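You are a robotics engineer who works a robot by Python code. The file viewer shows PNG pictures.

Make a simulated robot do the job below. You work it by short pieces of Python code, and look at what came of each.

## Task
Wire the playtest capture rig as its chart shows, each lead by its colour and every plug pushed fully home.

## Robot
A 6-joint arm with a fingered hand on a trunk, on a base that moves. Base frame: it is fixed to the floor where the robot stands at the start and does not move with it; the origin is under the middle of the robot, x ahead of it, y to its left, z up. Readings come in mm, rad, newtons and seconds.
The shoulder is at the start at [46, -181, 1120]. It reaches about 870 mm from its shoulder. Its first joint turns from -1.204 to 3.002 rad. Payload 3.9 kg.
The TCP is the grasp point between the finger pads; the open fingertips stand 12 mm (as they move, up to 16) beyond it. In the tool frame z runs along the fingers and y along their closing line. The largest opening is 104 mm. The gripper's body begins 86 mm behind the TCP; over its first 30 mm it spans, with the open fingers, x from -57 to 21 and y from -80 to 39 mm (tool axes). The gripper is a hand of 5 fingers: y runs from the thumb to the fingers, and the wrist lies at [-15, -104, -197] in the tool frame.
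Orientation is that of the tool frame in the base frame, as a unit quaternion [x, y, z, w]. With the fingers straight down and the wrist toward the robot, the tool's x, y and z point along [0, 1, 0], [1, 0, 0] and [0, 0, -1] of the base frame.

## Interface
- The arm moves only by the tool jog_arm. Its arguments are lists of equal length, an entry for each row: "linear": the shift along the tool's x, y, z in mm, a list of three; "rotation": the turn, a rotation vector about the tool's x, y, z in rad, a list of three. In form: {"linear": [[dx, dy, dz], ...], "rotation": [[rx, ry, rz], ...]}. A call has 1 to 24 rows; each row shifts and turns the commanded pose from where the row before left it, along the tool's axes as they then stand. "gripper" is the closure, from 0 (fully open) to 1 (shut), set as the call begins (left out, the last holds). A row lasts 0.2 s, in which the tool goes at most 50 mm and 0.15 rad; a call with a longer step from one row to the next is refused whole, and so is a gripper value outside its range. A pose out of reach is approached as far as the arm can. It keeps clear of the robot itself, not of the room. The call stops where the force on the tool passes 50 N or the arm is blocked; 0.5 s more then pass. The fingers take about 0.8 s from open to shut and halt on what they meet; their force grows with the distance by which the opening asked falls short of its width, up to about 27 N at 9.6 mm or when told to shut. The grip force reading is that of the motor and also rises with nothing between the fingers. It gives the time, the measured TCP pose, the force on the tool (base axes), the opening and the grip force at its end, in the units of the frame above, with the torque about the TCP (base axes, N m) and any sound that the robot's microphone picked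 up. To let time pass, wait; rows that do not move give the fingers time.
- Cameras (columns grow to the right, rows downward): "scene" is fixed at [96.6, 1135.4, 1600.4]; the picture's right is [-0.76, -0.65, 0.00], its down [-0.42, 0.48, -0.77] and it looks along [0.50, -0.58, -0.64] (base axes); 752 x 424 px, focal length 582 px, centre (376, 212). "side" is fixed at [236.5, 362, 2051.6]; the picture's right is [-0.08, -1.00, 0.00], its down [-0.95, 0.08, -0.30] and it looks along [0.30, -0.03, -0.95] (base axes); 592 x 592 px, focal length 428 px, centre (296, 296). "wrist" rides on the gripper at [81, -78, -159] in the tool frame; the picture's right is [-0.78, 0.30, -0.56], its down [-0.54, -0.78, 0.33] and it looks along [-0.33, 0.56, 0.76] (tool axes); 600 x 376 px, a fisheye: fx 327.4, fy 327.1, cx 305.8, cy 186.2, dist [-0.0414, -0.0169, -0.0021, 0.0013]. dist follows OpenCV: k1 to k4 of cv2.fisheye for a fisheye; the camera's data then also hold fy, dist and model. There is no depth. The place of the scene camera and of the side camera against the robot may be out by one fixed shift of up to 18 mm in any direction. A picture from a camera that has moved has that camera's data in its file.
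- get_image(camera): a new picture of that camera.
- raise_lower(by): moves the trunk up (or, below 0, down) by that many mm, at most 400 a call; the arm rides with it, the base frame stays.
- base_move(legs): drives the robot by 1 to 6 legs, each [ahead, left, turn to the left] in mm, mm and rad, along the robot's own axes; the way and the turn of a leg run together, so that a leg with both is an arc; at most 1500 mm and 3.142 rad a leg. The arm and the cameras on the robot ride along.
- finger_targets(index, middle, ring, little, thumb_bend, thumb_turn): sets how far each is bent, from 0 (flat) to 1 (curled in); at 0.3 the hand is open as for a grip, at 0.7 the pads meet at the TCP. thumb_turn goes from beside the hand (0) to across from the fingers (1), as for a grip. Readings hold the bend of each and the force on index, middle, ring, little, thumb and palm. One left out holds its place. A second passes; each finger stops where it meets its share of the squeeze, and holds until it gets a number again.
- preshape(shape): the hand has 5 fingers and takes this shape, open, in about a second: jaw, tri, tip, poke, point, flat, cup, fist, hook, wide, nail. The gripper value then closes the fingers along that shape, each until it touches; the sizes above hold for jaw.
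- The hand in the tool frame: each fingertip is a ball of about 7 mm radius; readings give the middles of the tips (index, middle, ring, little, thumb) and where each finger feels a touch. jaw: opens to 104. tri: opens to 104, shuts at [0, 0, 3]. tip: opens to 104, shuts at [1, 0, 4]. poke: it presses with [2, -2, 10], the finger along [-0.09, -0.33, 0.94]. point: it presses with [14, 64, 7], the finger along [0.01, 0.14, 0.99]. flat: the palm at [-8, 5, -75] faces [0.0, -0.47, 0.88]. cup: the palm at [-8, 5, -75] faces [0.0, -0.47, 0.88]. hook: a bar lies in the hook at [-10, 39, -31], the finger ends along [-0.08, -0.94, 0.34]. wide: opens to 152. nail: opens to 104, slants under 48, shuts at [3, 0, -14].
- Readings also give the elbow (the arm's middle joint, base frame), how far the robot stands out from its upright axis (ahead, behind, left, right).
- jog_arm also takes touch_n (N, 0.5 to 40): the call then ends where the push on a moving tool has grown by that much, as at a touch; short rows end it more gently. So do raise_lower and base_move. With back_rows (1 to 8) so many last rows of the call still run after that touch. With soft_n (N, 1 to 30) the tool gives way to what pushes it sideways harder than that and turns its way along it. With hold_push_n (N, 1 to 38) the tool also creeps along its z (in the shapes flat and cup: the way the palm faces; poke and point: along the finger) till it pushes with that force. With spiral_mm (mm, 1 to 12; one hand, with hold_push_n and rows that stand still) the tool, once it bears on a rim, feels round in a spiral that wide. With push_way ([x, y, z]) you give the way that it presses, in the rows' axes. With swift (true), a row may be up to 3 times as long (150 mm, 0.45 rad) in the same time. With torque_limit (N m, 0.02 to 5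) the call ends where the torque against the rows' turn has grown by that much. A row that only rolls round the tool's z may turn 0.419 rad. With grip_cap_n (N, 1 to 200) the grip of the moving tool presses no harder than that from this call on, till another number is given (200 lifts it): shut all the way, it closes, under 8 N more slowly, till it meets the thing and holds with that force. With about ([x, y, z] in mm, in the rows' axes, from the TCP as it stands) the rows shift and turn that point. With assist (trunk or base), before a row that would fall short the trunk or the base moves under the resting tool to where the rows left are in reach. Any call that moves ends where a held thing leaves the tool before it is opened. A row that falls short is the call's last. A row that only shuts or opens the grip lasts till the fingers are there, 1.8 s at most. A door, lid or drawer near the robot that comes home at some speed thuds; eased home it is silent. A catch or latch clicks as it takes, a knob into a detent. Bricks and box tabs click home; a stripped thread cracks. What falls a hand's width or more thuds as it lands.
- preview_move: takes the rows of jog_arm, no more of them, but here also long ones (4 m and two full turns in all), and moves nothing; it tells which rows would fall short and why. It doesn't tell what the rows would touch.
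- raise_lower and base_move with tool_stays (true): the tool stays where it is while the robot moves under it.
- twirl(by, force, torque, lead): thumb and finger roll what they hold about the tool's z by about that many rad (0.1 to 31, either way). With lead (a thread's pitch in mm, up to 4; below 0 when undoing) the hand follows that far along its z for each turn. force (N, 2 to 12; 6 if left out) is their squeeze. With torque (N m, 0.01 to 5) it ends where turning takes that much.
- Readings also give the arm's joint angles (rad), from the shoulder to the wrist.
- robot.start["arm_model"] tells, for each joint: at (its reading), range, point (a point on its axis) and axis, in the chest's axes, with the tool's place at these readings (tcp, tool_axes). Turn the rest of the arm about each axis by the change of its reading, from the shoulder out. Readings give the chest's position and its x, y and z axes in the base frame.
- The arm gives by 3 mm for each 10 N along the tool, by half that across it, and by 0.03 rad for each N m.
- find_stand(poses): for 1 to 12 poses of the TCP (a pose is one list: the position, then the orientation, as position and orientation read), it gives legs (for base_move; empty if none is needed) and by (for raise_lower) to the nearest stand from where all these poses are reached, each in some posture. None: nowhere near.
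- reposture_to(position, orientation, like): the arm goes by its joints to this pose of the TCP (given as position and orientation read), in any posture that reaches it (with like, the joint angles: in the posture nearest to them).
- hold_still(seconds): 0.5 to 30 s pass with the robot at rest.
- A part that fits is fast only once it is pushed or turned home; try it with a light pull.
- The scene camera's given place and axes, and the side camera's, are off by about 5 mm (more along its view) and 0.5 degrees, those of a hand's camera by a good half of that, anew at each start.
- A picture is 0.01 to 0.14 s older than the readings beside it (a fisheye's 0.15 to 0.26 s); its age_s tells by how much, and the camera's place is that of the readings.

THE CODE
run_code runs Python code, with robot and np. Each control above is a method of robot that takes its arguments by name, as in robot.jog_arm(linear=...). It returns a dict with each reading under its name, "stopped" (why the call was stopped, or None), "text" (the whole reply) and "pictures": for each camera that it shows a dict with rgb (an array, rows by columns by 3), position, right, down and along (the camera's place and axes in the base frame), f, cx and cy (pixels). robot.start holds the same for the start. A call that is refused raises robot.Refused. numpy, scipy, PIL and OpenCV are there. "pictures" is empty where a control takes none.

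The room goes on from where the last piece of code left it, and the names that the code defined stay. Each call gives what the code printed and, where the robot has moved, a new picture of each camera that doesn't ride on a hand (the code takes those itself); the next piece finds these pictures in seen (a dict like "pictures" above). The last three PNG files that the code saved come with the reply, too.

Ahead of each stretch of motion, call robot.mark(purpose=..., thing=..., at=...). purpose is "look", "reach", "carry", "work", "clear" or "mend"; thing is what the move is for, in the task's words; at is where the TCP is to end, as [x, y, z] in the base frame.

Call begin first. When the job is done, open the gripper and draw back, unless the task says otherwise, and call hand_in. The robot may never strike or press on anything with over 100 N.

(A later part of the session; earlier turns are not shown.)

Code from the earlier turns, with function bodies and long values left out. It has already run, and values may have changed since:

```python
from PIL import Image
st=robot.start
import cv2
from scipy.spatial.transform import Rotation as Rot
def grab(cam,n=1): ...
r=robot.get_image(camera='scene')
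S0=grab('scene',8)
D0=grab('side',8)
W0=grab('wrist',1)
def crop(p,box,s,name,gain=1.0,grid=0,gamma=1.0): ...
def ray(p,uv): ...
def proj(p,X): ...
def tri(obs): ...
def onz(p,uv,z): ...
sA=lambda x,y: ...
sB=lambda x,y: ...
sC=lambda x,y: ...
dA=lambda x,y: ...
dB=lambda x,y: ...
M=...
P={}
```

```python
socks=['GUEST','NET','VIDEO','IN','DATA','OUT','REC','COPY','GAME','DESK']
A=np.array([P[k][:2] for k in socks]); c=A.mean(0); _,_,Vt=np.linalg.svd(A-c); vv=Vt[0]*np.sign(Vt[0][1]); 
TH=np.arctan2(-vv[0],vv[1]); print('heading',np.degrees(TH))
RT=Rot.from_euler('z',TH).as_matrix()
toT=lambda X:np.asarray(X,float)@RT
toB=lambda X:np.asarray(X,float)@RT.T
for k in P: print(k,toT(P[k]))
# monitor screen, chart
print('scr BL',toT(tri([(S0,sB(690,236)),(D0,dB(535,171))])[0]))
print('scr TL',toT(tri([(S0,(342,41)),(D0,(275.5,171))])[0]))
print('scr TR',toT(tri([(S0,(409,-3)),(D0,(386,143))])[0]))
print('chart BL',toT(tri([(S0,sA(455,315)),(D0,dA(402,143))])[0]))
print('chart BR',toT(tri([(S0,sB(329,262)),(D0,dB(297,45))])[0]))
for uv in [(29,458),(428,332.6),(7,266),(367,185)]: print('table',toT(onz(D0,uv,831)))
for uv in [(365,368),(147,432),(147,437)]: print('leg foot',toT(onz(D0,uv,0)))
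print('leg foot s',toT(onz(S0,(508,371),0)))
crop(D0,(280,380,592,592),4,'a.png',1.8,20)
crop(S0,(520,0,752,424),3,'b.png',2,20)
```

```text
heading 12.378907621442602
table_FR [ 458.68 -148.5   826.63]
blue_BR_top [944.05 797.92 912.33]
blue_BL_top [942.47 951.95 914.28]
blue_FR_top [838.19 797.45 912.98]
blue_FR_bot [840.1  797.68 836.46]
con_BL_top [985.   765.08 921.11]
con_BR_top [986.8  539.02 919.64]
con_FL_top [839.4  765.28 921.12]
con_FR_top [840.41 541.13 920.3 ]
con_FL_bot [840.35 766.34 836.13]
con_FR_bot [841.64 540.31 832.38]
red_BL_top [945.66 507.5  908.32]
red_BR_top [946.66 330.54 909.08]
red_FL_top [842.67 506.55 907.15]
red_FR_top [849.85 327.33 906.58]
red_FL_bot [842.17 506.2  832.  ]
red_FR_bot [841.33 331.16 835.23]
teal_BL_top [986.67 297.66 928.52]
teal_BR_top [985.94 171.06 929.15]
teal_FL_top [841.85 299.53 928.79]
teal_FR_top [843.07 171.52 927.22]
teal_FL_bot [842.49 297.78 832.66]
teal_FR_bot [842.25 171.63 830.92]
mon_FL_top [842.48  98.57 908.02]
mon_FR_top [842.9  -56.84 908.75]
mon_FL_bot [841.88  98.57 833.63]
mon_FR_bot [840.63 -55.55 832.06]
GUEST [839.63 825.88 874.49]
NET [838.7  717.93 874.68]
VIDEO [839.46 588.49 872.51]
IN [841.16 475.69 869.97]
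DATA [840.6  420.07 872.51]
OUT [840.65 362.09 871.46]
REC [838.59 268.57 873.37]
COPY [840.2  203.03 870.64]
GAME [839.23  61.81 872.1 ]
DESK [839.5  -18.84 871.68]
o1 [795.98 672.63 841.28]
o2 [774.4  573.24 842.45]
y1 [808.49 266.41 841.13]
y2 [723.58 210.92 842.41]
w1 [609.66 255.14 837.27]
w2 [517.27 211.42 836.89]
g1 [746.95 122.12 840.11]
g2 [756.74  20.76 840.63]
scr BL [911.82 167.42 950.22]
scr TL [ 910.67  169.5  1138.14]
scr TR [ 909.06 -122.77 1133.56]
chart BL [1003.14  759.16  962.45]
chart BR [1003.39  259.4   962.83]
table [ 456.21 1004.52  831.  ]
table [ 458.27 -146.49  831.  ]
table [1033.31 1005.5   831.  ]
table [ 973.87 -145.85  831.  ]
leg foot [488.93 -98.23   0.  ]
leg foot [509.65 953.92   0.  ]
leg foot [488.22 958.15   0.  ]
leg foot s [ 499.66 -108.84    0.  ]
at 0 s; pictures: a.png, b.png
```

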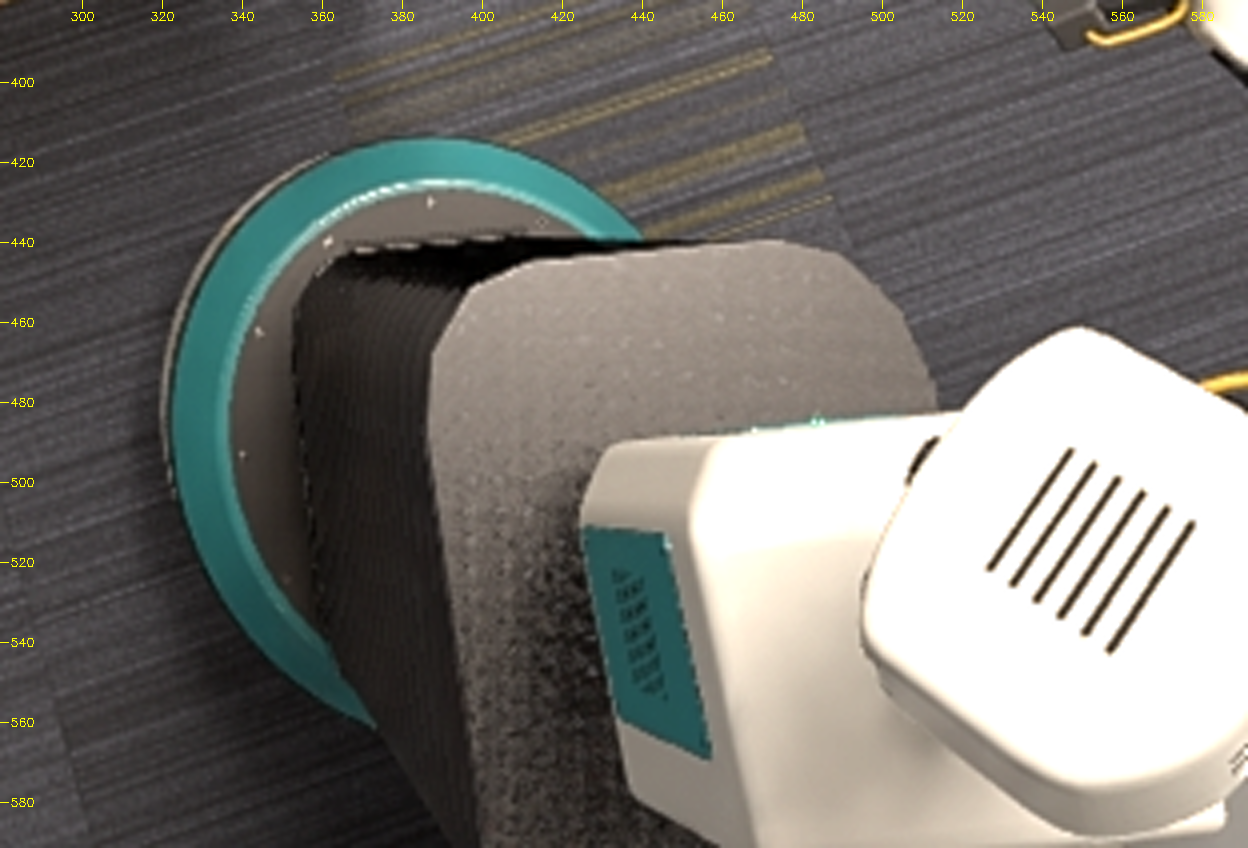

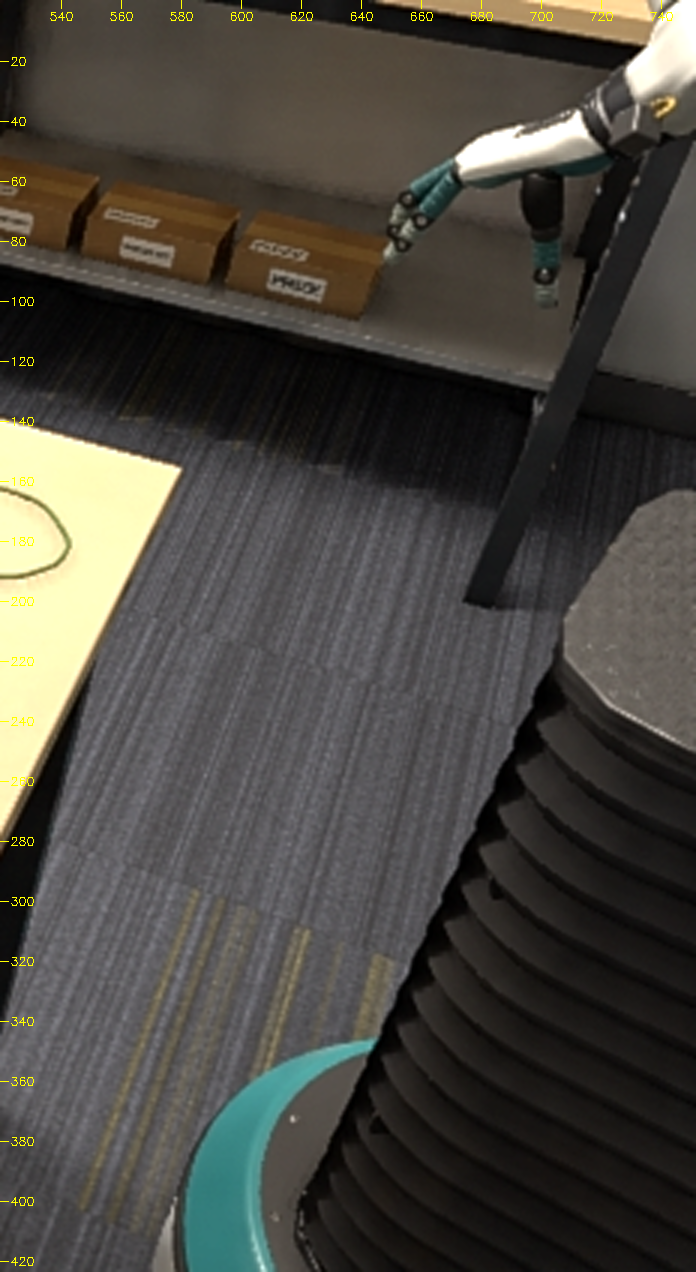

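```python
print(tri([(S0,(707,212)),(D0,(398,450))]), tri([(S0,(742,163)),(D0,(476,440))]))
AM=robot.start['arm_model']; q0=np.array(AM['at']); AX=np.array(AM['axis']); PT=np.array(AM['point']); RNG=np.array(AM['range'])
def orth(R):
    U,_,V=np.linalg.svd(R); return U@V
R0c=orth(np.array(AM['tool_axes']).T); p0c=np.array(AM['tcp'])
IDX=[0,1,3,4,5,6]
def fk(q,pts=False):
    R=np.eye(3);t=np.zeros(3);out=[];axs=[]
    for i in IDX:
        a=AX[i]/np.linalg.norm(AX[i]); out.append(R@PT[i]+t); axs.append(R@a)
        Ri=Rot.from_rotvec(a*(q[i]-q0[i])).as_matrix()
        t=t+R@(PT[i]-Ri@PT[i]); R=R@Ri
    if pts: return R@p0c+t,R@R0c,np.array(out),np.array(axs)
    return R@p0c+t,R@R0c
def ik(p,R,q,n=60):
    q=np.array(q,float)
    for it in range(n):
        pc,Rc,o,a=fk(q,True)
        e=np.r_[p-pc,200*Rot.from_matrix(R@Rc.T).as_rotvec()]
        if np.linalg.norm(e)<0.05: break
        J=np.c_[np.cross(a,pc-o),200*a].T
        dq=J.T@np.linalg.solve(J@J.T+100*np.eye(6),e); m=np.abs(dq).max()
        if m>0.25: dq*=0.25/m
        q[IDX]+=dq; q=np.clip(q,RNG[:,0],RNG[:,1])
    return q,np.linalg.norm(e)
CH0=np.array(st['chest position']); CR0=orth(np.array(st['chest axes']).T)
def chest(bu,bv,bh,dz=0):
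    # base at table coords, heading bh relative to table u ; returns chest pose in TABLE coords
    Rb=Rot.from_euler('z',bh).as_matrix(); return np.array([bu,bv,0])+Rb@(CH0+[0,0,dz]),Rb@CR0
def RA(yaw,tilt=0,roll=0):
    # tool in table coords, plug along +x tool ; tilt>0 leans the hand back
    Rz=Rot.from_euler('z',yaw).as_matrix(); base=np.array([[1,0,0],[0,-1,0],[0,0,-1.]]).T
    return Rz@Rot.from_euler('x',roll).as_matrix()@Rot.from_euler('y',-tilt).as_matrix()@base
def solve(pT,RTl,ch,seed):
    return ik(ch[1].T@(np.asarray(pT)-ch[0]),ch[1].T@RTl,seed)
print(RA(0,0.3))
for bh in [0,-0.3,-0.6]:
  for dz in [0,100]:
    print('heading',bh,'dz',dz)
    for dv in [-500,-400,-300,-200,-100,0,100]:
        ch=chest(200,0,bh,dz); q=q0
        for f in np.linspace(0,1,6): q,e=solve([600+225*f,dv,872],RA(np.pi/2*(1-f),0.1),ch,q)
        print('  ',dv,q[IDX],round(e,1))
```

```text
(array([174.32, 112.53, 919.43]), [2.19, 2.19]) (array([175.83, -84.36, 926.44]), [3.62, 3.62])
[[ 0.96  0.    0.3 ]
 [ 0.   -1.    0.  ]
 [ 0.3   0.   -0.96]]
heading 0 dz 0
   -500 [-1.02  2.57  0.84 -0.95  0.92 -1.49] 48.3
   -400 [ 0.98  0.43  1.47 -2.86  2.01 -2.02] 184.1
   -300 [ 0.93  0.22  1.72 -2.86  2.01 -2.01] 248.8
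   -200 [ 0.83 -0.05  2.06 -2.86  2.01 -2.12] 352.4
   -100 [ 0.41 -0.4   2.51 -2.86  2.01 -2.78] 467.6
   0 [ 0.06 -0.4   2.51 -2.86  1.79 -3.  ] 437.7
   100 [-0.06 -0.4   2.51 -2.86  1.95 -3.  ] 481.1
heading 0 dz 100
   -500 [ 0.96  0.54  1.04 -2.86  1.61 -1.93] 152.4
   -400 [ 0.86  0.4   1.34 -2.86  1.84 -1.9 ] 184.0
   -300 [ 0.8   0.22  1.58 -2.86  2.01 -1.93] 234.9
   -200 [ 0.73 -0.    1.82 -2.86  2.01 -1.98] 307.4
   -100 [ 0.56 -0.29  2.16 -2.86  2.01 -2.22] 414.1
   0 [ 0.12 -0.4   2.35 -2.86  1.62 -2.74] 408.0
   100 [-0.09 -0.4   2.26 -2.86  1.26 -2.91] 372.9
heading -0.3 dz 0
   -500 [ 1.26  0.18  1.01 -2.86  1.73 -2.16] 230.1
   -400 [ 1.09  0.03  1.4  -2.86  1.96 -2.21] 266.8
   -300 [ 0.93 -0.19  1.78 -2.86  2.01 -2.31] 336.5
   -200 [ 0.5  -0.4   2.27 -2.86  1.87 -2.83] 397.8
   -100 [ 0.07 -0.4   2.45 -2.86  1.82 -3.  ] 398.8
   0 [-0.22 -0.4   2.51 -2.86  2.01 -3.  ] 487.3
   100 [-1.15 -0.4   2.51 -2.86  2.01 -3.  ] 778.8
heading -0.3 dz 100
   -500 [ 1.22  0.17  0.79 -2.86  1.5  -2.03] 231.3
   -400 [ 1.    0.03  1.25 -2.86  1.77 -2.07] 264.3
   -300 [ 0.84 -0.16  1.6  -2.86  1.92 -2.18] 321.2
   -200 [ 0.59 -0.4   2.   -2.86  1.91 -2.41] 401.6
   -100 [ 0.24 -0.4   2.15 -2.86  1.57 -2.71] 343.0
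   0 [-0.46 -0.4   2.51 -2.86  1.79 -3.  ] 497.3
   100 [-0.76 -0.4   2.51 -2.86  2.01 -3.  ] 646.2
heading -0.6 dz 0
   -500 [ 1.64 -0.14  0.28 -2.86  1.38 -1.92] 251.8
   -400 [ 1.23 -0.3   1.13 -2.86  1.81 -2.23] 309.2
   -300 [ 0.93 -0.4   1.63 -2.86  1.89 -2.46] 322.7
   -200 [ 0.3  -0.4   2.14 -2.86  1.6  -3.  ] 316.4
   -100 [-0.54 -0.4   2.51 -2.86  2.01 -3.  ] 567.6
   0 [-1.15 -0.4   2.51 -2.86  2.01 -3.  ] 750.5
   100 [-1.15 -0.4   2.51 -2.86  2.01 -3.  ] 744.9
heading -0.6 dz 100
   -500 [ 1.49 -0.14  0.28 -2.86  1.25 -1.83] 260.3
   -400 [ 1.24 -0.28  0.81 -2.86  1.57 -2.04] 302.4
   -300 [ 0.89 -0.4   1.42 -2.86  1.74 -2.25] 329.4
   -200 [ 0.53 -0.4   1.79 -2.86  1.6  -2.5 ] 292.2
   -100 [-0.21 -0.4   2.16 -2.86  1.24 -3.  ] 347.6
   0 [-1.15 -0.4   2.51 -2.86  2.01 -3.  ] 745.5
   100 [-1.15 -0.4   2.51 -2.86  2.01 -3.  ] 739.8
at 0 s; pictures: none, as the robot has not moved
```

```python
rng=np.random.default_rng(0)
def allik(pT,RTl,ch,n=14):
    sols=[]
    for i in range(n):
        s=rng.uniform(RNG[:,0],RNG[:,1]) if i else q0
        q,e=ik(ch[1].T@(np.asarray(pT)-ch[0]),ch[1].T@RTl,s,40)
        if e<1 and not any(np.abs(q-x).max()<0.1 for x in sols): sols.append(q)
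    return sols
def RB(yaw,tilt=0,roll=0):
    Rz=Rot.from_euler('z',yaw).as_matrix(); base=np.array([[-1,0,0],[0,1,0],[0,0,-1.]]).T
    return Rz@Rot.from_euler('x',roll).as_matrix()@Rot.from_euler('y',-tilt).as_matrix()@base
import time
t=time.time()
for name,Rr in [('A0',RA(0,0.1)),('B30',RB(0,0.5))]:
  for bh in [0,-0.5]:
    print(name,'heading',bh)
    for dv in [-600,-450,-300,-150,0,150]:
        ch=chest(200,0,bh,50)
        print('  ',dv,[q[IDX] for q in allik([825,dv,872],Rr,ch)])
print(time.time()-t)
```

```text
A0 heading 0
   -600 [array([ 1.34,  0.43,  0.23, -0.45, -1.16,  1.34])]
   -450 [array([ 0.99,  0.22,  0.98, -0.48, -1.63,  1.37])]
   -300 [array([ 0.94, -0.07,  1.1 , -0.72, -1.77,  1.46])]
   -150 [array([ 0.93, -0.2 ,  1.32,  2.26,  1.96, -1.82]), array([ 0.97, -0.36,  0.96, -0.92, -1.81,  1.65])]
   0 []
   150 []
A0 heading -0.5
   -600 []
   -450 []
   -300 []
   -150 []
   0 []
   150 []
B30 heading 0
   -600 []
   -450 [array([ 1.22,  0.69,  0.25, -2.05,  1.55,  0.66]), array([ 1.1 ,  0.62,  0.8 ,  1.15, -1.67, -2.02])]
   -300 [array([ 0.84,  0.55,  1.01, -1.97,  1.52,  1.18]), array([ 0.8 ,  0.45,  1.43,  1.09, -1.64, -1.6 ])]
   -150 [array([ 0.76,  0.07,  1.61,  0.72, -1.7 , -1.47]), array([ 0.78,  0.28,  1.28, -2.22,  1.51,  1.43])]
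   0 [array([ 0.78, -0.06,  1.33, -2.56,  1.49,  1.53]), array([ 0.77, -0.34,  1.53,  0.31, -1.64, -1.5 ])]
   150 [array([ 0.84, -0.38,  1.15, -2.86,  1.33,  1.58])]
B30 heading -0.5
   -600 []
   -450 []
   -300 [array([ 1.32, -0.21,  0.53,  0.68, -1.5 , -2.02])]
   -150 [array([ 1.07, -0.31,  0.71, -2.56,  1.43,  1.12])]
   0 []
   150 []
6.248356819152832
at 0 s; pictures: none, as the robot has not moved
```

```python
ends={'o1':(dA(759,538),dA(775,615)),'o2':(dA(966,521),dA(983,598)),'y1':(dB(455,476),dB(380,524)),'y2':(dB(611,594),dB(533,648)),
'w1':(dB(587,845),dB(512,882)),'w2':(dB(731,998),dB(655,1037)),'g1':(dB(698,503),dB(745,567)),'g2':(dB(881,432),dB(928,494))}
for k,(a,b) in ends.items():
    a=toT(onz(D0,a,839));b=toT(onz(D0,b,839));print(k,a,b,np.degrees(np.arctan2(*(a-b)[[1,0]])).round(1),np.linalg.norm(a-b).round(1))
cab={'o':[dA(*x) for x in [(775,615),(815,800),(820,930),(845,1020),(940,1075),(1020,1055),(1095,970),(1045,770),(1005,690),(983,598)]],
'y':[dB(*x) for x in [(380,524),(230,635),(120,685),(55,760),(65,850),(130,905),(190,917),(250,895),(310,835),(400,770),(533,648)]],
'w':[dB(*x) for x in [(512,882),(350,965),(210,1025),(140,1100),(128,1170),(165,1240),(260,1266),(380,1215),(570,1085),(655,1037)]],
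'g':[dB(*x) for x in [(745,567),(900,800),(990,900),(1060,925),(1120,910),(1170,820),(1140,720),(990,570),(928,494)]]}
for k,v in cab.items():
    X=np.array([toT(onz(D0,a,834)) for a in v]); print(k,np.linalg.norm(np.diff(X,axis=0),axis=1).sum().round(),X[:,:2].round().tolist())
qA=np.array([0.94,0.1,0,1.1,-0.6,-1.7,1.4])
def marg(q): return np.minimum(q-RNG[:,0],RNG[:,1]-q)[IDX]
for tgt in [(825,872,0,0.2),(720,838,-1.0,0.2),(560,838,-1.15,0.2),(760,838,0.2,0.2)]:
  print('target',tgt)
  for bh in [-0.4,-0.2,0,0.3]:
    for dz in [0,110,220]:
        s=''
        for dv in [-600,-500,-400,-300,-200,-100]:
            q,e=solve([tgt[0],dv,tgt[1]],RA(tgt[2],tgt[3]),chest(215,0,bh,dz),qA)
            m=marg(q); s+=(' %4.2f(j%d)'%(m.min(),IDX[m.argmin()]+1) if e<1 else '     --  ')
        print('  bh',bh,'dz',dz,'\t',s)
```

```text
o1 [814.67 672.82 839.  ] [773.23 672.49 839.  ] 0.5 41.4
o2 [793.05 573.21 839.  ] [751.58 573.34 839.  ] -0.2 41.5
y1 [816.49 242.21 839.  ] [802.5  285.75 839.  ] -72.2 45.7
y2 [731.81 184.96 839.  ] [715.95 230.53 839.  ] -70.8 48.3
w1 [611.05 234.19 839.  ] [604.13 274.29 839.  ] -80.2 40.7
w2 [518.56 190.3  839.  ] [511.39 230.61 839.  ] -79.9 40.9
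g1 [765.72 128.33 839.  ] [725.66 116.2  839.  ] 16.8 41.9
g2 [775.26  26.83 839.  ] [735.79  15.06 839.  ] 16.6 41.2
o 543.0 [[775.0, 674.0], [678.0, 673.0], [616.0, 682.0], [571.0, 679.0], [532.0, 641.0], [530.0, 604.0], [559.0, 562.0], [660.0, 564.0], [704.0, 574.0], [753.0, 574.0]]
y 540.0 [[805.0, 286.0], [769.0, 374.0], [760.0, 433.0], [731.0, 472.0], [685.0, 478.0], [649.0, 455.0], [635.0, 428.0], [637.0, 398.0], [657.0, 362.0], [676.0, 311.0], [718.0, 230.0]]
w 538.0 [[605.0, 274.0], [589.0, 360.0], [581.0, 432.0], [556.0, 473.0], [525.0, 486.0], [489.0, 477.0], [464.0, 438.0], [470.0, 378.0], [502.0, 276.0], [512.0, 230.0]]
g 538.0 [[727.0, 115.0], [589.0, 80.0], [528.0, 55.0], [506.0, 27.0], [505.0, -4.0], [540.0, -43.0], [592.0, -47.0], [689.0, -2.0], [738.0, 14.0]]
target (825, 872, 0, 0.2)
  bh -0.4 dz 0 	      --   0.26(j2) 0.09(j2)     --       --       --  
  bh -0.4 dz 110 	      --       --   0.11(j2)     --       --       --  
  bh -0.4 dz 220 	      --       --       --       --       --       --  
  bh -0.2 dz 0 	  0.37(j4) 0.48(j2) 0.30(j2) 0.09(j2)     --       --  
  bh -0.2 dz 110 	      --   0.48(j2) 0.30(j2) 0.12(j2)     --       --  
  bh -0.2 dz 220 	      --       --   0.32(j2) 0.16(j2) 0.00(j2)     --  
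  bh 0 dz 0 	  0.57(j6) 0.34(j6) 0.22(j6) 0.17(j6) 0.10(j2)     --  
  bh 0 dz 110 	  0.55(j4) 0.58(j6) 0.44(j6) 0.33(j2) 0.12(j2)     --  
  bh 0 dz 220 	      --   0.56(j4) 0.52(j2) 0.34(j2) 0.16(j2) 0.01(j2)
  bh 0.3 dz 0 	  0.46(j6) 0.22(j6) 0.01(j6)     --       --       --  
  bh 0.3 dz 110 	  0.69(j6) 0.45(j6) 0.26(j6) 0.16(j6) 0.15(j6) 0.16(j6)
  bh 0.3 dz 220 	  0.45(j4) 0.74(j6) 0.56(j6) 0.45(j6) 0.41(j6) 0.27(j2)
target (720, 838, -1.0, 0.2)
  bh -0.4 dz 0 	      --   0.20(j4)     --       --       --       --  
  bh -0.4 dz 110 	      --       --   0.12(j2)     --       --       --  
  bh -0.4 dz 220 	      --       --       --       --       --       --  
  bh -0.2 dz 0 	      --       --       --       --       --       --  
  bh -0.2 dz 110 	      --   0.27(j6) 0.07(j6)     --       --       --  
  bh -0.2 dz 220 	      --       --       --   0.16(j2)     --       --  
  bh 0 dz 0 	  0.11(j6)     --       --       --       --       --  
  bh 0 dz 110 	  0.07(j4) 0.09(j6)     --       --       --       --  
  bh 0 dz 220 	      --       --   0.26(j6) 0.16(j6) 0.12(j6)     --  
  bh 0.3 dz 0 	      --       --       --       --       --       --  
  bh 0.3 dz 110 	  0.20(j6)     --       --       --       --       --  
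  bh 0.3 dz 220 	      --   0.27(j6) 0.07(j6)     --       --       --  
target (560, 838, -1.15, 0.2)
  bh -0.4 dz 0 	      --       --       --       --       --       --  
  bh -0.4 dz 110 	  0.15(j6)     --       --       --       --       --  
  bh -0.4 dz 220 	  0.29(j4) 0.26(j6) 0.16(j6)     --       --       --  
  bh -0.2 dz 0 	      --       --       --       --       --       --  
  bh -0.2 dz 110 	  0.01(j6)     --       --       --       --       --  
  bh -0.2 dz 220 	  0.34(j6) 0.13(j6) 0.04(j6) 0.02(j6)     --       --  
  bh 0 dz 0 	      --       --       --       --       --       --  
  bh 0 dz 110 	      --       --       --       --       --       --  
  bh 0 dz 220 	  0.24(j6) 0.03(j6)     --       --       --       --  
  bh 0.3 dz 0 	      --       --       --       --       --       --  
  bh 0.3 dz 110 	      --       --       --       --       --       --  
  bh 0.3 dz 220 	  0.07(j7)     --       --       --       --       --  
target (760, 838, 0.2, 0.2)
  bh -0.4 dz 0 	  0.49(j2) 0.31(j2) 0.09(j2)     --       --       --  
  bh -0.4 dz 110 	  0.42(j4) 0.32(j2) 0.13(j2)     --       --       --  
  bh -0.4 dz 220 	      --   0.34(j4) 0.18(j2) 0.00(j2)     --       --  
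  bh -0.2 dz 0 	  0.60(j6) 0.43(j6) 0.33(j2) 0.07(j2)     --       --  
  bh -0.2 dz 110 	  0.71(j2) 0.55(j2) 0.34(j2) 0.11(j2)     --       --  
  bh -0.2 dz 220 	      --   0.53(j2) 0.36(j2) 0.16(j2)     --       --  
  bh 0 dz 0 	  0.51(j6) 0.31(j6) 0.20(j6) 0.20(j6) 0.03(j2)     --  
  bh 0 dz 110 	  0.79(j6) 0.59(j6) 0.48(j6) 0.34(j2) 0.08(j2)     --  
  bh 0 dz 220 	  0.61(j4) 0.76(j2) 0.57(j2) 0.35(j2) 0.14(j2)     --  
  bh 0.3 dz 0 	      --       --       --       --       --   0.09(j6)
  bh 0.3 dz 110 	  0.81(j1) 0.73(j6) 0.39(j6) 0.24(j6) 0.24(j6) 0.16(j2)
  bh 0.3 dz 220 	  0.94(j4) 0.88(j6) 0.68(j6) 0.56(j6) 0.43(j2) 0.21(j2)
at 0 s; pictures: none, as the robot has not moved
```

```python
def row(tgt,bu,bh,dz,dvs,seed=qA):
    s=''
    for dv in dvs:
        q,e=solve([tgt[0],dv,tgt[1]],RA(tgt[2],tgt[3]),chest(bu,0,bh,dz),seed)
        m=marg(q); s+=(' %4.2f(j%d)'%(m.min(),IDX[m.argmin()]+1) if e<1 else '     --  ')
    return s
dvs=[-600,-500,-400,-300,-200,-100,0]
for tgt in [(825,872,0,0.3),(760,840,-0.8,0.3),(720,840,-1.3,0.3),(610,840,-1.4,0.3),(517,840,-1.4,0.3)]:
  print('target',tgt,dvs)
  for bu in ([175] if tgt[0]>700 else [175,50]):
   for bh in ([-0.2,0,0.2,0.4,0.6] if tgt[0]>800 else [-0.6,-0.4,-0.2,0,0.2]):
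    for dz in [140,210]:
        print('  bu',bu,'bh',bh,'dz',dz,'\t',row(tgt,bu,bh,dz,dvs))
```

```text
target (825, 872, 0, 0.3) [-600, -500, -400, -300, -200, -100, 0]
  bu 175 bh -0.2 dz 140 	      --   0.03(j4) 0.31(j2) 0.14(j2)     --       --       --  
  bu 175 bh -0.2 dz 210 	      --       --       --   0.17(j2) 0.00(j4)     --       --  
  bu 175 bh 0 dz 140 	      --   0.69(j2) 0.52(j2) 0.34(j2) 0.15(j2)     --       --  
  bu 175 bh 0 dz 210 	      --   0.23(j4) 0.52(j2) 0.34(j2) 0.18(j2) 0.03(j2)     --  
  bu 175 bh 0.2 dz 140 	  0.50(j4) 0.70(j6) 0.53(j6) 0.44(j6) 0.36(j2) 0.17(j2) 0.03(j2)
  bu 175 bh 0.2 dz 210 	      --   0.70(j4) 0.73(j6) 0.55(j2) 0.36(j2) 0.19(j2) 0.06(j2)
  bu 175 bh 0.4 dz 140 	  0.79(j4) 0.66(j6) 0.44(j6) 0.31(j6) 0.27(j6) 0.27(j6) 0.21(j2)
  bu 175 bh 0.4 dz 210 	      --   0.85(j6) 0.64(j6) 0.51(j6) 0.45(j6) 0.39(j2) 0.23(j2)
  bu 175 bh 0.6 dz 140 	  0.53(j1)     --       --   0.28(j6) 0.14(j6) 0.13(j6) 0.16(j6)
  bu 175 bh 0.6 dz 210 	      --   0.75(j7) 0.66(j6) 0.44(j6) 0.33(j6) 0.30(j6) 0.32(j6)
target (760, 840, -0.8, 0.3) [-600, -500, -400, -300, -200, -100, 0]
  bu 175 bh -0.6 dz 140 	      --       --       --       --       --       --       --  
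  bu 175 bh -0.6 dz 210 	      --       --       --       --       --       --       --  
  bu 175 bh -0.4 dz 140 	      --       --       --       --       --       --       --  
  bu 175 bh -0.4 dz 210 	      --       --       --       --       --       --       --  
  bu 175 bh -0.2 dz 140 	      --       --       --       --       --       --       --  
  bu 175 bh -0.2 dz 210 	      --       --       --       --       --       --       --  
  bu 175 bh 0 dz 140 	      --       --   0.32(j6) 0.21(j6) 0.14(j2)     --       --  
  bu 175 bh 0 dz 210 	      --       --       --       --       --       --       --  
  bu 175 bh 0.2 dz 140 	      --   0.36(j6) 0.17(j6) 0.07(j6) 0.03(j6) 0.04(j6)     --  
  bu 175 bh 0.2 dz 210 	      --       --   0.41(j6) 0.28(j6) 0.24(j6)     --       --  
target (720, 840, -1.3, 0.3) [-600, -500, -400, -300, -200, -100, 0]
  bu 175 bh -0.6 dz 140 	      --       --       --       --       --       --       --  
  bu 175 bh -0.6 dz 210 	      --       --       --       --       --       --       --  
  bu 175 bh -0.4 dz 140 	      --       --       --       --       --       --       --  
  bu 175 bh -0.4 dz 210 	      --       --       --       --       --       --       --  
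  bu 175 bh -0.2 dz 140 	      --       --       --       --       --       --       --  
  bu 175 bh -0.2 dz 210 	      --       --       --       --       --       --       --  
  bu 175 bh 0 dz 140 	      --       --   0.11(j7) 0.03(j6)     --       --       --  
  bu 175 bh 0 dz 210 	      --       --       --       --       --       --       --  
  bu 175 bh 0.2 dz 140 	      --   0.19(j4)     --       --       --       --       --  
  bu 175 bh 0.2 dz 210 	      --       --   0.06(j7)     --       --       --       --  
target (610, 840, -1.4, 0.3) [-600, -500, -400, -300, -200, -100, 0]
  bu 175 bh -0.6 dz 140 	      --       --       --       --       --       --       --  
  bu 175 bh -0.6 dz 210 	      --       --       --       --       --       --       --  
  bu 175 bh -0.4 dz 140 	      --       --   0.05(j6)     --       --       --       --  
  bu 175 bh -0.4 dz 210 	      --       --       --       --       --       --       --  
  bu 175 bh -0.2 dz 140 	      --   0.06(j6)     --       --       --       --       --  
  bu 175 bh -0.2 dz 210 	      --       --   0.10(j7) 0.00(j7)     --       --       --  
  bu 175 bh 0 dz 140 	  0.22(j6)     --       --       --       --       --       --  
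  bu 175 bh 0 dz 210 	      --   0.15(j6)     --       --       --       --       --  
  bu 175 bh 0.2 dz 140 	  0.07(j6)     --       --       --       --       --       --  
  bu 175 bh 0.2 dz 210 	  0.25(j4) 0.03(j6)     --       --       --       --       --  
  bu 50 bh -0.6 dz 140 	      --       --       --       --       --       --       --  
  bu 50 bh -0.6 dz 210 	      --       --       --       --       --       --       --  
  bu 50 bh -0.4 dz 140 	      --       --       --       --       --       --       --  
  bu 50 bh -0.4 dz 210 	      --       --       --       --       --       --       --  
  bu 50 bh -0.2 dz 140 	      --       --       --       --       --       --       --  
  bu 50 bh -0.2 dz 210 	      --       --       --       --       --       --       --  
  bu 50 bh 0 dz 140 	      --       --       --       --       --       --       --  
  bu 50 bh 0 dz 210 	      --       --       --       --       --       --       --  
  bu 50 bh 0.2 dz 140 	      --       --   0.06(j7)     --       --       --       --  
  bu 50 bh 0.2 dz 210 	      --       --       --       --       --       --       --  
target (517, 840, -1.4, 0.3) [-600, -500, -400, -300, -200, -100, 0]
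  bu 175 bh -0.6 dz 140 	      --   0.12(j6)     --       --       --       --       --  
  bu 175 bh -0.6 dz 210 	      --   0.18(j2) 0.01(j2)     --       --       --       --  
  bu 175 bh -0.4 dz 140 	  0.19(j6)     --       --       --       --       --       --  
  bu 175 bh -0.4 dz 210 	      --   0.18(j6) 0.07(j6)     --       --       --       --  
  bu 175 bh -0.2 dz 140 	  0.04(j6)     --       --       --       --       --       --  
  bu 175 bh -0.2 dz 210 	  0.28(j6) 0.05(j6)     --       --       --       --       --  
  bu 175 bh 0 dz 140 	      --       --       --       --       --       --       --  
  bu 175 bh 0 dz 210 	  0.16(j6)     --       --       --       --       --       --  
  bu 175 bh 0.2 dz 140 	      --       --       --       --       --       --       --  
  bu 175 bh 0.2 dz 210 	  0.02(j7)     --       --       --       --       --       --  
  bu 50 bh -0.6 dz 140 	      --       --       --       --       --       --       --  
  bu 50 bh -0.6 dz 210 	      --       --       --       --       --       --       --  
  bu 50 bh -0.4 dz 140 	      --       --       --       --       --       --       --  
  bu 50 bh -0.4 dz 210 	      --       --       --       --       --       --       --  
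  bu 50 bh -0.2 dz 140 	      --   0.15(j4)     --       --       --       --       --  
  bu 50 bh -0.2 dz 210 	      --       --       --       --       --       --       --  
  bu 50 bh 0 dz 140 	      --   0.01(j6)     --       --       --       --       --  
  bu 50 bh 0 dz 210 	      --   0.09(j4) 0.07(j6)     --       --       --       --  
  bu 50 bh 0.2 dz 140 	  0.23(j6)     --       --       --       --       --       --  
  bu 50 bh 0.2 dz 210 	      --   0.12(j7)     --       --       --       --       --
at 0 s; pictures: none, as the robot has not moved
```

```python
LOG=[]
cur=dict(robot.start)
def upd(r,show=True):
    global cur
    cur=r; LOG.append({k:v for k,v in r.items() if k!='pictures'})
    if show: status()
    return r
def poseT(r=None):
    r=r or cur
    return toT(r['position']), RT.T@Rot.from_quat(r['orientation']).as_matrix()
def ypr(R):
    # inverse of RA
    M=R@np.diag([1,-1,-1.]); a=Rot.from_matrix(M).as_euler('ZXY'); return np.array([a[0],-a[2],a[1]])
def baseT(r=None):
    r=r or cur; x,y,h=r['robot x, y, heading']; p=toT([x,y,0]); return np.array([p[0],p[1],h-TH])
def chestT(r=None):
    r=r or cur; return toT(r['chest position']), RT.T@orth(np.array(r['chest axes']).T)
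def status(r=None):
    r=r or cur; p,R=poseT(r)
    print('t',r['time_s'],'stop',r['stopped'],'| pT',p,'yaw/tilt/roll',np.degrees(ypr(R)),'| F',toT(r['wrist_force']),'w',r['width'],'ff',r['finger_force'],'| q',np.array(r['joint angles'])[IDX],'base',baseT(r))
def drive(u,v,h,**kw):
    b=baseT(); d=Rot.from_euler('z',-b[2]).as_matrix()@np.array([u-b[0],v-b[1],0]); dh=h-b[2]
    # a leg is an arc: chord = sinc * Rz(dh/2) @ leg
    s=np.sinc(dh/2/np.pi); leg=Rot.from_euler('z',-dh/2).as_matrix()@d/s
    return upd(robot.base_move(legs=[[float(leg[0]),float(leg[1]),float(dh)]],**kw))
robot.mark(purpose='reach',thing='yellow lead plug',at=toB([700,300,1050]).tolist())
r=upd(robot.preshape(shape='tip')); print(r['text'])
r=upd(robot.raise_lower(by=165)); print(r['text'])
r=drive(170,640,0.1); print(r['text'])
W=grab('wrist'); crop(W,(0,0,600,376),2,'c.png',1.2,50)
```

```text
t 0.9 stop None | pT [ 309.07 -342.93  938.4 ] yaw/tilt/roll [77.62  0.16  0.16] | F [-0.1   0.02 -0.1 ] w 103.2 ff 0.1 | q [ 0.27  1.66  2.35 -1.9   1.16 -2.28] base [-0.24 -1.07 -0.22]
time_s: 0.9
position: [375.4, -268.7, 938.4]
orientation: [0.707, 0.707, 0.0, -0.002]
wrist_force: [-0.1, 0.0, -0.1]
torque: [0.0, -0.05, 0.01]
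width: 103.2
finger_force: 0.1
shape: tip
bend: [0.31, 0.9, 0.92, 0.92, 0.3, 0.97]
finger forces: [0.0, 0.0, 0.1, 0.0, 0.1, 0.0]
fingertips: [[0.5, 57.5, 3.4], [-9.0, -3.6, -42.3], [-25.5, -7.6, -50.6], [-35.7, -8.6, -55.9], [-0.6, -59.2, 2.1]]
joint angles: [0.269, 1.655, 0.0, 2.346, -1.895, 1.159, -2.276]
elbow: [74.7, -510.0, 1150.0]
trunk travel left (down, up): [-230.0, 227.0]
robot x, y, heading: [-0.0, -1.1, -0.001]
stands out: [444.0, 284.0, 284.0, 586.0]
chest position: [7.9, -4.0, 1124.9]
chest axes: [[0.9906, 0.0005, -0.1365], [0.0, 1.0, 0.0035], [0.1365, -0.0035, 0.9906]]
t 3.6 stop None | pT [ 310.39 -343.43 1102.4 ] yaw/tilt/roll [77.7  -0.16  0.  ] | F [0.41 0.01 1.3 ] w 103.9 ff 0.1 | q [ 0.34  1.17  2.26 -2.08  1.57 -2.52] base [-0.24 -1.07 -0.22]
time_s: 3.6
position: [376.8, -268.9, 1102.4]
orientation: [0.707, 0.708, -0.001, 0.001]
wrist_force: [0.4, 0.1, 1.3]
torque: [-0.05, -0.01, -0.01]
width: 103.9
finger_force: 0.1
shape: tip
bend: [0.3, 0.93, 0.95, 0.96, 0.3, 0.97]
finger forces: [0.0, 0.0, 0.0, 0.0, 0.0, 0.0]
fingertips: [[0.2, 58.0, 1.7], [-9.2, -4.7, -47.1], [-25.0, -6.8, -54.8], [-35.6, -8.3, -61.5], [-0.2, -60.7, 2.2]]
joint angles: [0.34, 1.166, 0.0, 2.26, -2.084, 1.571, -2.52]
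elbow: [83.6, -486.3, 1180.2]
trunk travel left (down, up): [-395.0, 62.0]
robot x, y, heading: [-0.0, -1.1, -0.001]
stands out: [445.0, 284.0, 284.0, 569.0]
chest position: [-27.0, -3.3, 1292.2]
chest axes: [[0.9999, 0.0, -0.0116], [0.0, 1.0, 0.0036], [0.0116, -0.0036, 0.9999]]
t 7.8 stop None | pT [ 572.82  423.55 1103.7 ] yaw/tilt/roll [95.85 -0.09 -0.07] | F [-1.07 -0.69  0.8 ] w 103.9 ff 0.1 | q [ 0.34  1.16  2.26 -2.08  1.57 -2.52] base [172.61 648.37   0.1 ]
time_s: 7.8
position: [468.7, 536.5, 1103.7]
orientation: [0.586, 0.81, 0.0, 0.001]
wrist_force: [-0.9, -0.9, 0.8]
torque: [0.0, 0.0, 0.0]
width: 103.9
finger_force: 0.1
shape: tip
bend: [0.3, 0.93, 0.95, 0.96, 0.3, 0.97]
finger forces: [0.0, 0.1, 0.1, 0.0, 0.1, 0.0]
fingertips: [[0.2, 58.0, 1.7], [-9.2, -4.7, -47.1], [-25.0, -6.8, -54.8], [-35.6, -8.3, -61.5], [-0.2, -60.7, 2.2]]
joint angles: [0.344, 1.164, 0.0, 2.262, -2.082, 1.574, -2.52]
elbow: [260.5, 240.6, 1179.2]
trunk travel left (down, up): [-395.0, 62.0]
robot x, y, heading: [29.6, 670.3, 0.321]
stands out: [445.0, 302.0, 284.0, 568.0]
chest position: [4.3, 659.9, 1291.3]
chest axes: [[0.9496, 0.3133, -0.0117], [-0.3133, 0.9496, 0.003], [0.012, 0.0008, 0.9999]]
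at 8 s; pictures: scene, side, c.png
```

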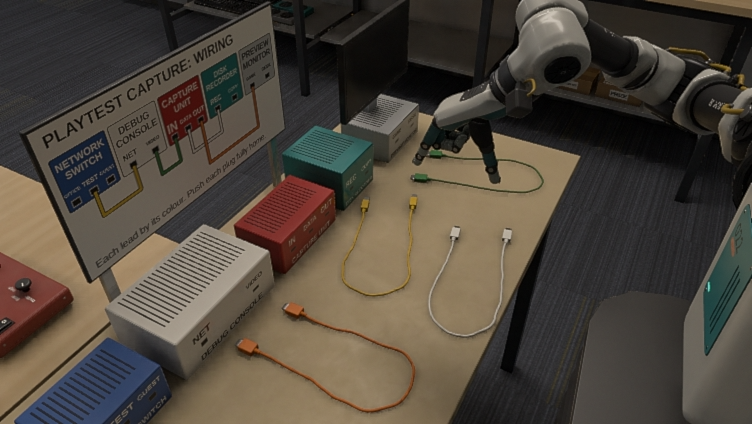

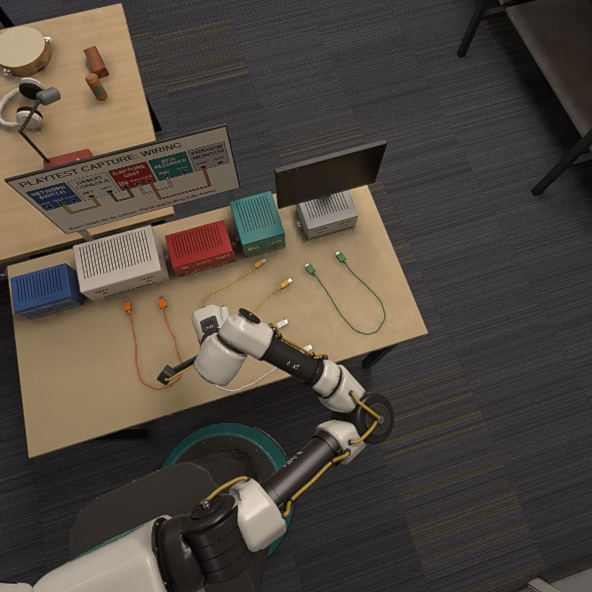

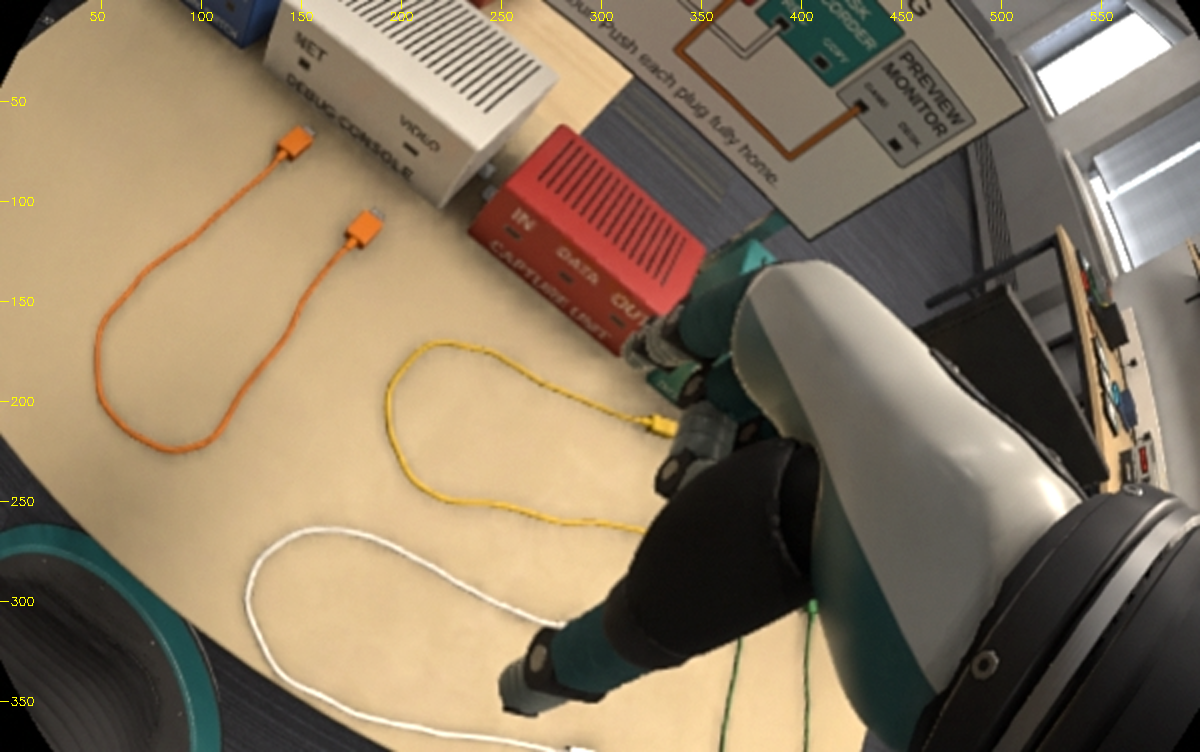

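```python
VIEWS={}
def look(name,n=3):
    p=grab('wrist',n); p['r']={k:v for k,v in cur.items() if k!='pictures'}; VIEWS[name]=p; return p
W=look('v0')
print({k:v for k,v in W.items() if k not in('rgb','f32','r')})
ch=chestT(); pc,Rc=fk(np.array(cur['joint angles'])); print(ch[0]+ch[1]@pc,poseT()[0])
def chest(bu,bv,bh,dz=165):
    Rb=Rot.from_euler('z',bh).as_matrix(); f=dz/165
    return np.array([bu,bv,0])+Rb@np.array([8-35*f,-2.5,1124.9+167*f]),Rb@Rot.from_euler('y',0.137-0.1254*f).as_matrix()
print(chest(*baseT()),ch)
dvs=[-700,-600,-500,-400,-300,-200,-100,0]
for tgt,bhs in [((825,872,0,0.3),[0,0.2,0.4,0.6]),((760,840,-0.8,0.3),[-0.2,0,0.1,0.2,0.4]),((700,840,-1.3,0.3),[-0.2,0,0.2,0.4]),((610,840,-1.4,0.3),[-0.4,-0.2,0,0.2]),((517,840,-1.4,0.3),[-0.4,-0.2,0,0.2])]:
  print('target',tgt,dvs)
  for bu in [175,225]:
   for bh in bhs:
    for dz in [165]:
        print('  bu',bu,'bh',bh,'dz',dz,'\t',row(tgt,bu,bh,dz,dvs))
for k in ['NET','VIDEO','IN','DATA','OUT','o1','o2','con_FR_top','red_BL_top']: print(k,proj(W,P[k])*2)
```

```text
{'position': array([ 370.4,  588.6, 1261.7]), 'right': array([ 0.52, -0.64,  0.56]), 'down': array([-0.57, -0.75, -0.33]), 'along': array([ 0.63, -0.14, -0.76]), 'f': 327.4, 'cx': 305.8, 'cy': 186.2, 'fy': 327.1, 'dist': array([-0.04, -0.02, -0.  ,  0.  ]), 'model': 'fisheye', 'age_s': 0.193}
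[ 572.79  425.24 1105.18] [ 572.82  423.55 1103.7 ]
(array([ 146.02,  643.06, 1291.9 ]), array([[ 0.99, -0.1 ,  0.01],
       [ 0.1 ,  0.99,  0.  ],
       [-0.01,  0.  ,  1.  ]])) (array([ 145.67,  643.64, 1291.3 ]), array([[ 0.99, -0.1 ,  0.01],
       [ 0.1 ,  0.99, -0.  ],
       [-0.01,  0.  ,  1.  ]]))
target (825, 872, 0, 0.3) [-700, -600, -500, -400, -300, -200, -100, 0]
  bu 175 bh 0 dz 165 	      --       --       --   0.45(j4) 0.35(j2) 0.19(j2)     --       --  
  bu 175 bh 0.2 dz 165 	      --       --   0.55(j4) 0.71(j6) 0.55(j2) 0.37(j2) 0.20(j2)     --  
  bu 175 bh 0.4 dz 165 	      --       --   0.79(j6) 0.58(j6) 0.47(j6) 0.41(j6) 0.39(j2) 0.23(j2)
  bu 175 bh 0.6 dz 165 	      --   0.63(j4) 0.82(j7) 0.56(j6) 0.37(j6) 0.28(j6) 0.27(j6) 0.30(j6)
  bu 225 bh 0 dz 165 	      --       --   0.69(j2) 0.53(j2) 0.34(j2) 0.15(j2)     --       --  
  bu 225 bh 0.2 dz 165 	      --   0.56(j4) 0.74(j6) 0.57(j6) 0.49(j6) 0.34(j2) 0.15(j2) 0.01(j2)
  bu 225 bh 0.4 dz 165 	      --   0.88(j4) 0.68(j6) 0.48(j6) 0.36(j6) 0.32(j6) 0.32(j6) 0.18(j2)
  bu 225 bh 0.6 dz 165 	      --   0.35(j1)     --   0.47(j7) 0.29(j6) 0.18(j6) 0.17(j6) 0.20(j6)
target (760, 840, -0.8, 0.3) [-700, -600, -500, -400, -300, -200, -100, 0]
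  bu 175 bh -0.2 dz 165 	      --       --       --       --       --       --       --       --  
  bu 175 bh 0 dz 165 	      --       --       --       --       --       --       --       --  
  bu 175 bh 0.1 dz 165 	      --       --       --       --   0.04(j4)     --       --       --  
  bu 175 bh 0.2 dz 165 	      --       --       --   0.35(j4) 0.29(j6) 0.24(j7)     --       --  
  bu 175 bh 0.4 dz 165 	      --       --   0.45(j4) 0.24(j6) 0.12(j6) 0.07(j6) 0.11(j6)     --  
  bu 225 bh -0.2 dz 165 	      --       --       --       --       --       --       --       --  
  bu 225 bh 0 dz 165 	      --       --       --   0.37(j6) 0.26(j6) 0.14(j2)     --       --  
  bu 225 bh 0.1 dz 165 	      --       --   0.46(j4) 0.28(j6) 0.19(j6) 0.15(j6) 0.07(j2)     --  
  bu 225 bh 0.2 dz 165 	      --       --   0.39(j6) 0.21(j6) 0.11(j6) 0.08(j6) 0.09(j6)     --  
  bu 225 bh 0.4 dz 165 	      --   0.46(j4) 0.27(j6) 0.08(j6)     --       --       --       --  
target (700, 840, -1.3, 0.3) [-700, -600, -500, -400, -300, -200, -100, 0]
  bu 175 bh -0.2 dz 165 	      --       --       --       --       --       --       --       --  
  bu 175 bh 0 dz 165 	      --       --       --       --       --       --       --       --  
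  bu 175 bh 0.2 dz 165 	      --       --       --   0.11(j7)     --       --       --       --  
  bu 175 bh 0.4 dz 165 	      --       --   0.22(j7)     --       --       --       --       --  
  bu 225 bh -0.2 dz 165 	      --       --       --       --       --       --       --       --  
  bu 225 bh 0 dz 165 	      --       --       --   0.10(j6)     --       --       --       --  
  bu 225 bh 0.2 dz 165 	      --       --   0.14(j6)     --       --       --       --       --  
  bu 225 bh 0.4 dz 165 	      --       --   0.02(j6)     --       --       --       --       --  
target (610, 840, -1.4, 0.3) [-700, -600, -500, -400, -300, -200, -100, 0]
  bu 175 bh -0.4 dz 165 	      --       --       --       --       --       --       --       --  
  bu 175 bh -0.2 dz 165 	      --       --       --   0.09(j7) 0.00(j7)     --       --       --  
  bu 175 bh 0 dz 165 	      --       --   0.15(j6)     --       --       --       --       --  
  bu 175 bh 0.2 dz 165 	      --       --       --       --       --       --       --       --  
  bu 225 bh -0.4 dz 165 	      --       --       --   0.11(j6) 0.00(j2)     --       --       --  
  bu 225 bh -0.2 dz 165 	      --       --   0.13(j6)     --       --       --       --       --  
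  bu 225 bh 0 dz 165 	      --   0.29(j6)     --       --       --       --       --       --  
  bu 225 bh 0.2 dz 165 	      --   0.12(j6)     --       --       --       --       --       --  
target (517, 840, -1.4, 0.3) [-700, -600, -500, -400, -300, -200, -100, 0]
  bu 175 bh -0.4 dz 165 	      --       --   0.16(j6) 0.02(j6)     --       --       --       --  
  bu 175 bh -0.2 dz 165 	      --   0.29(j6) 0.01(j6)     --       --       --       --       --  
  bu 175 bh 0 dz 165 	      --   0.11(j6)     --       --       --       --       --       --  
  bu 175 bh 0.2 dz 165 	      --   0.06(j6)     --       --       --       --       --       --  
  bu 225 bh -0.4 dz 165 	      --   0.29(j6) 0.06(j6)     --       --       --       --       --  
  bu 225 bh -0.2 dz 165 	      --   0.13(j6)     --       --       --       --       --       --  
  bu 225 bh 0 dz 165 	  0.38(j6) 0.01(j6)     --       --       --       --       --       --  
  bu 225 bh 0.2 dz 165 	  0.24(j7)     --       --       --       --       --       --       --  
NET [306.33  56.63]
VIDEO [415.76 145.82]
IN [521.11 233.58]
DATA [574.57 276.51]
OUT [626.68 322.01]
o1 [299.17 136.86]
o2 [370.31 224.21]
con_FR_top [485.52 145.88]
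red_BL_top [570.55 120.71]
at 8 s; pictures: none, as the robot has not moved
```

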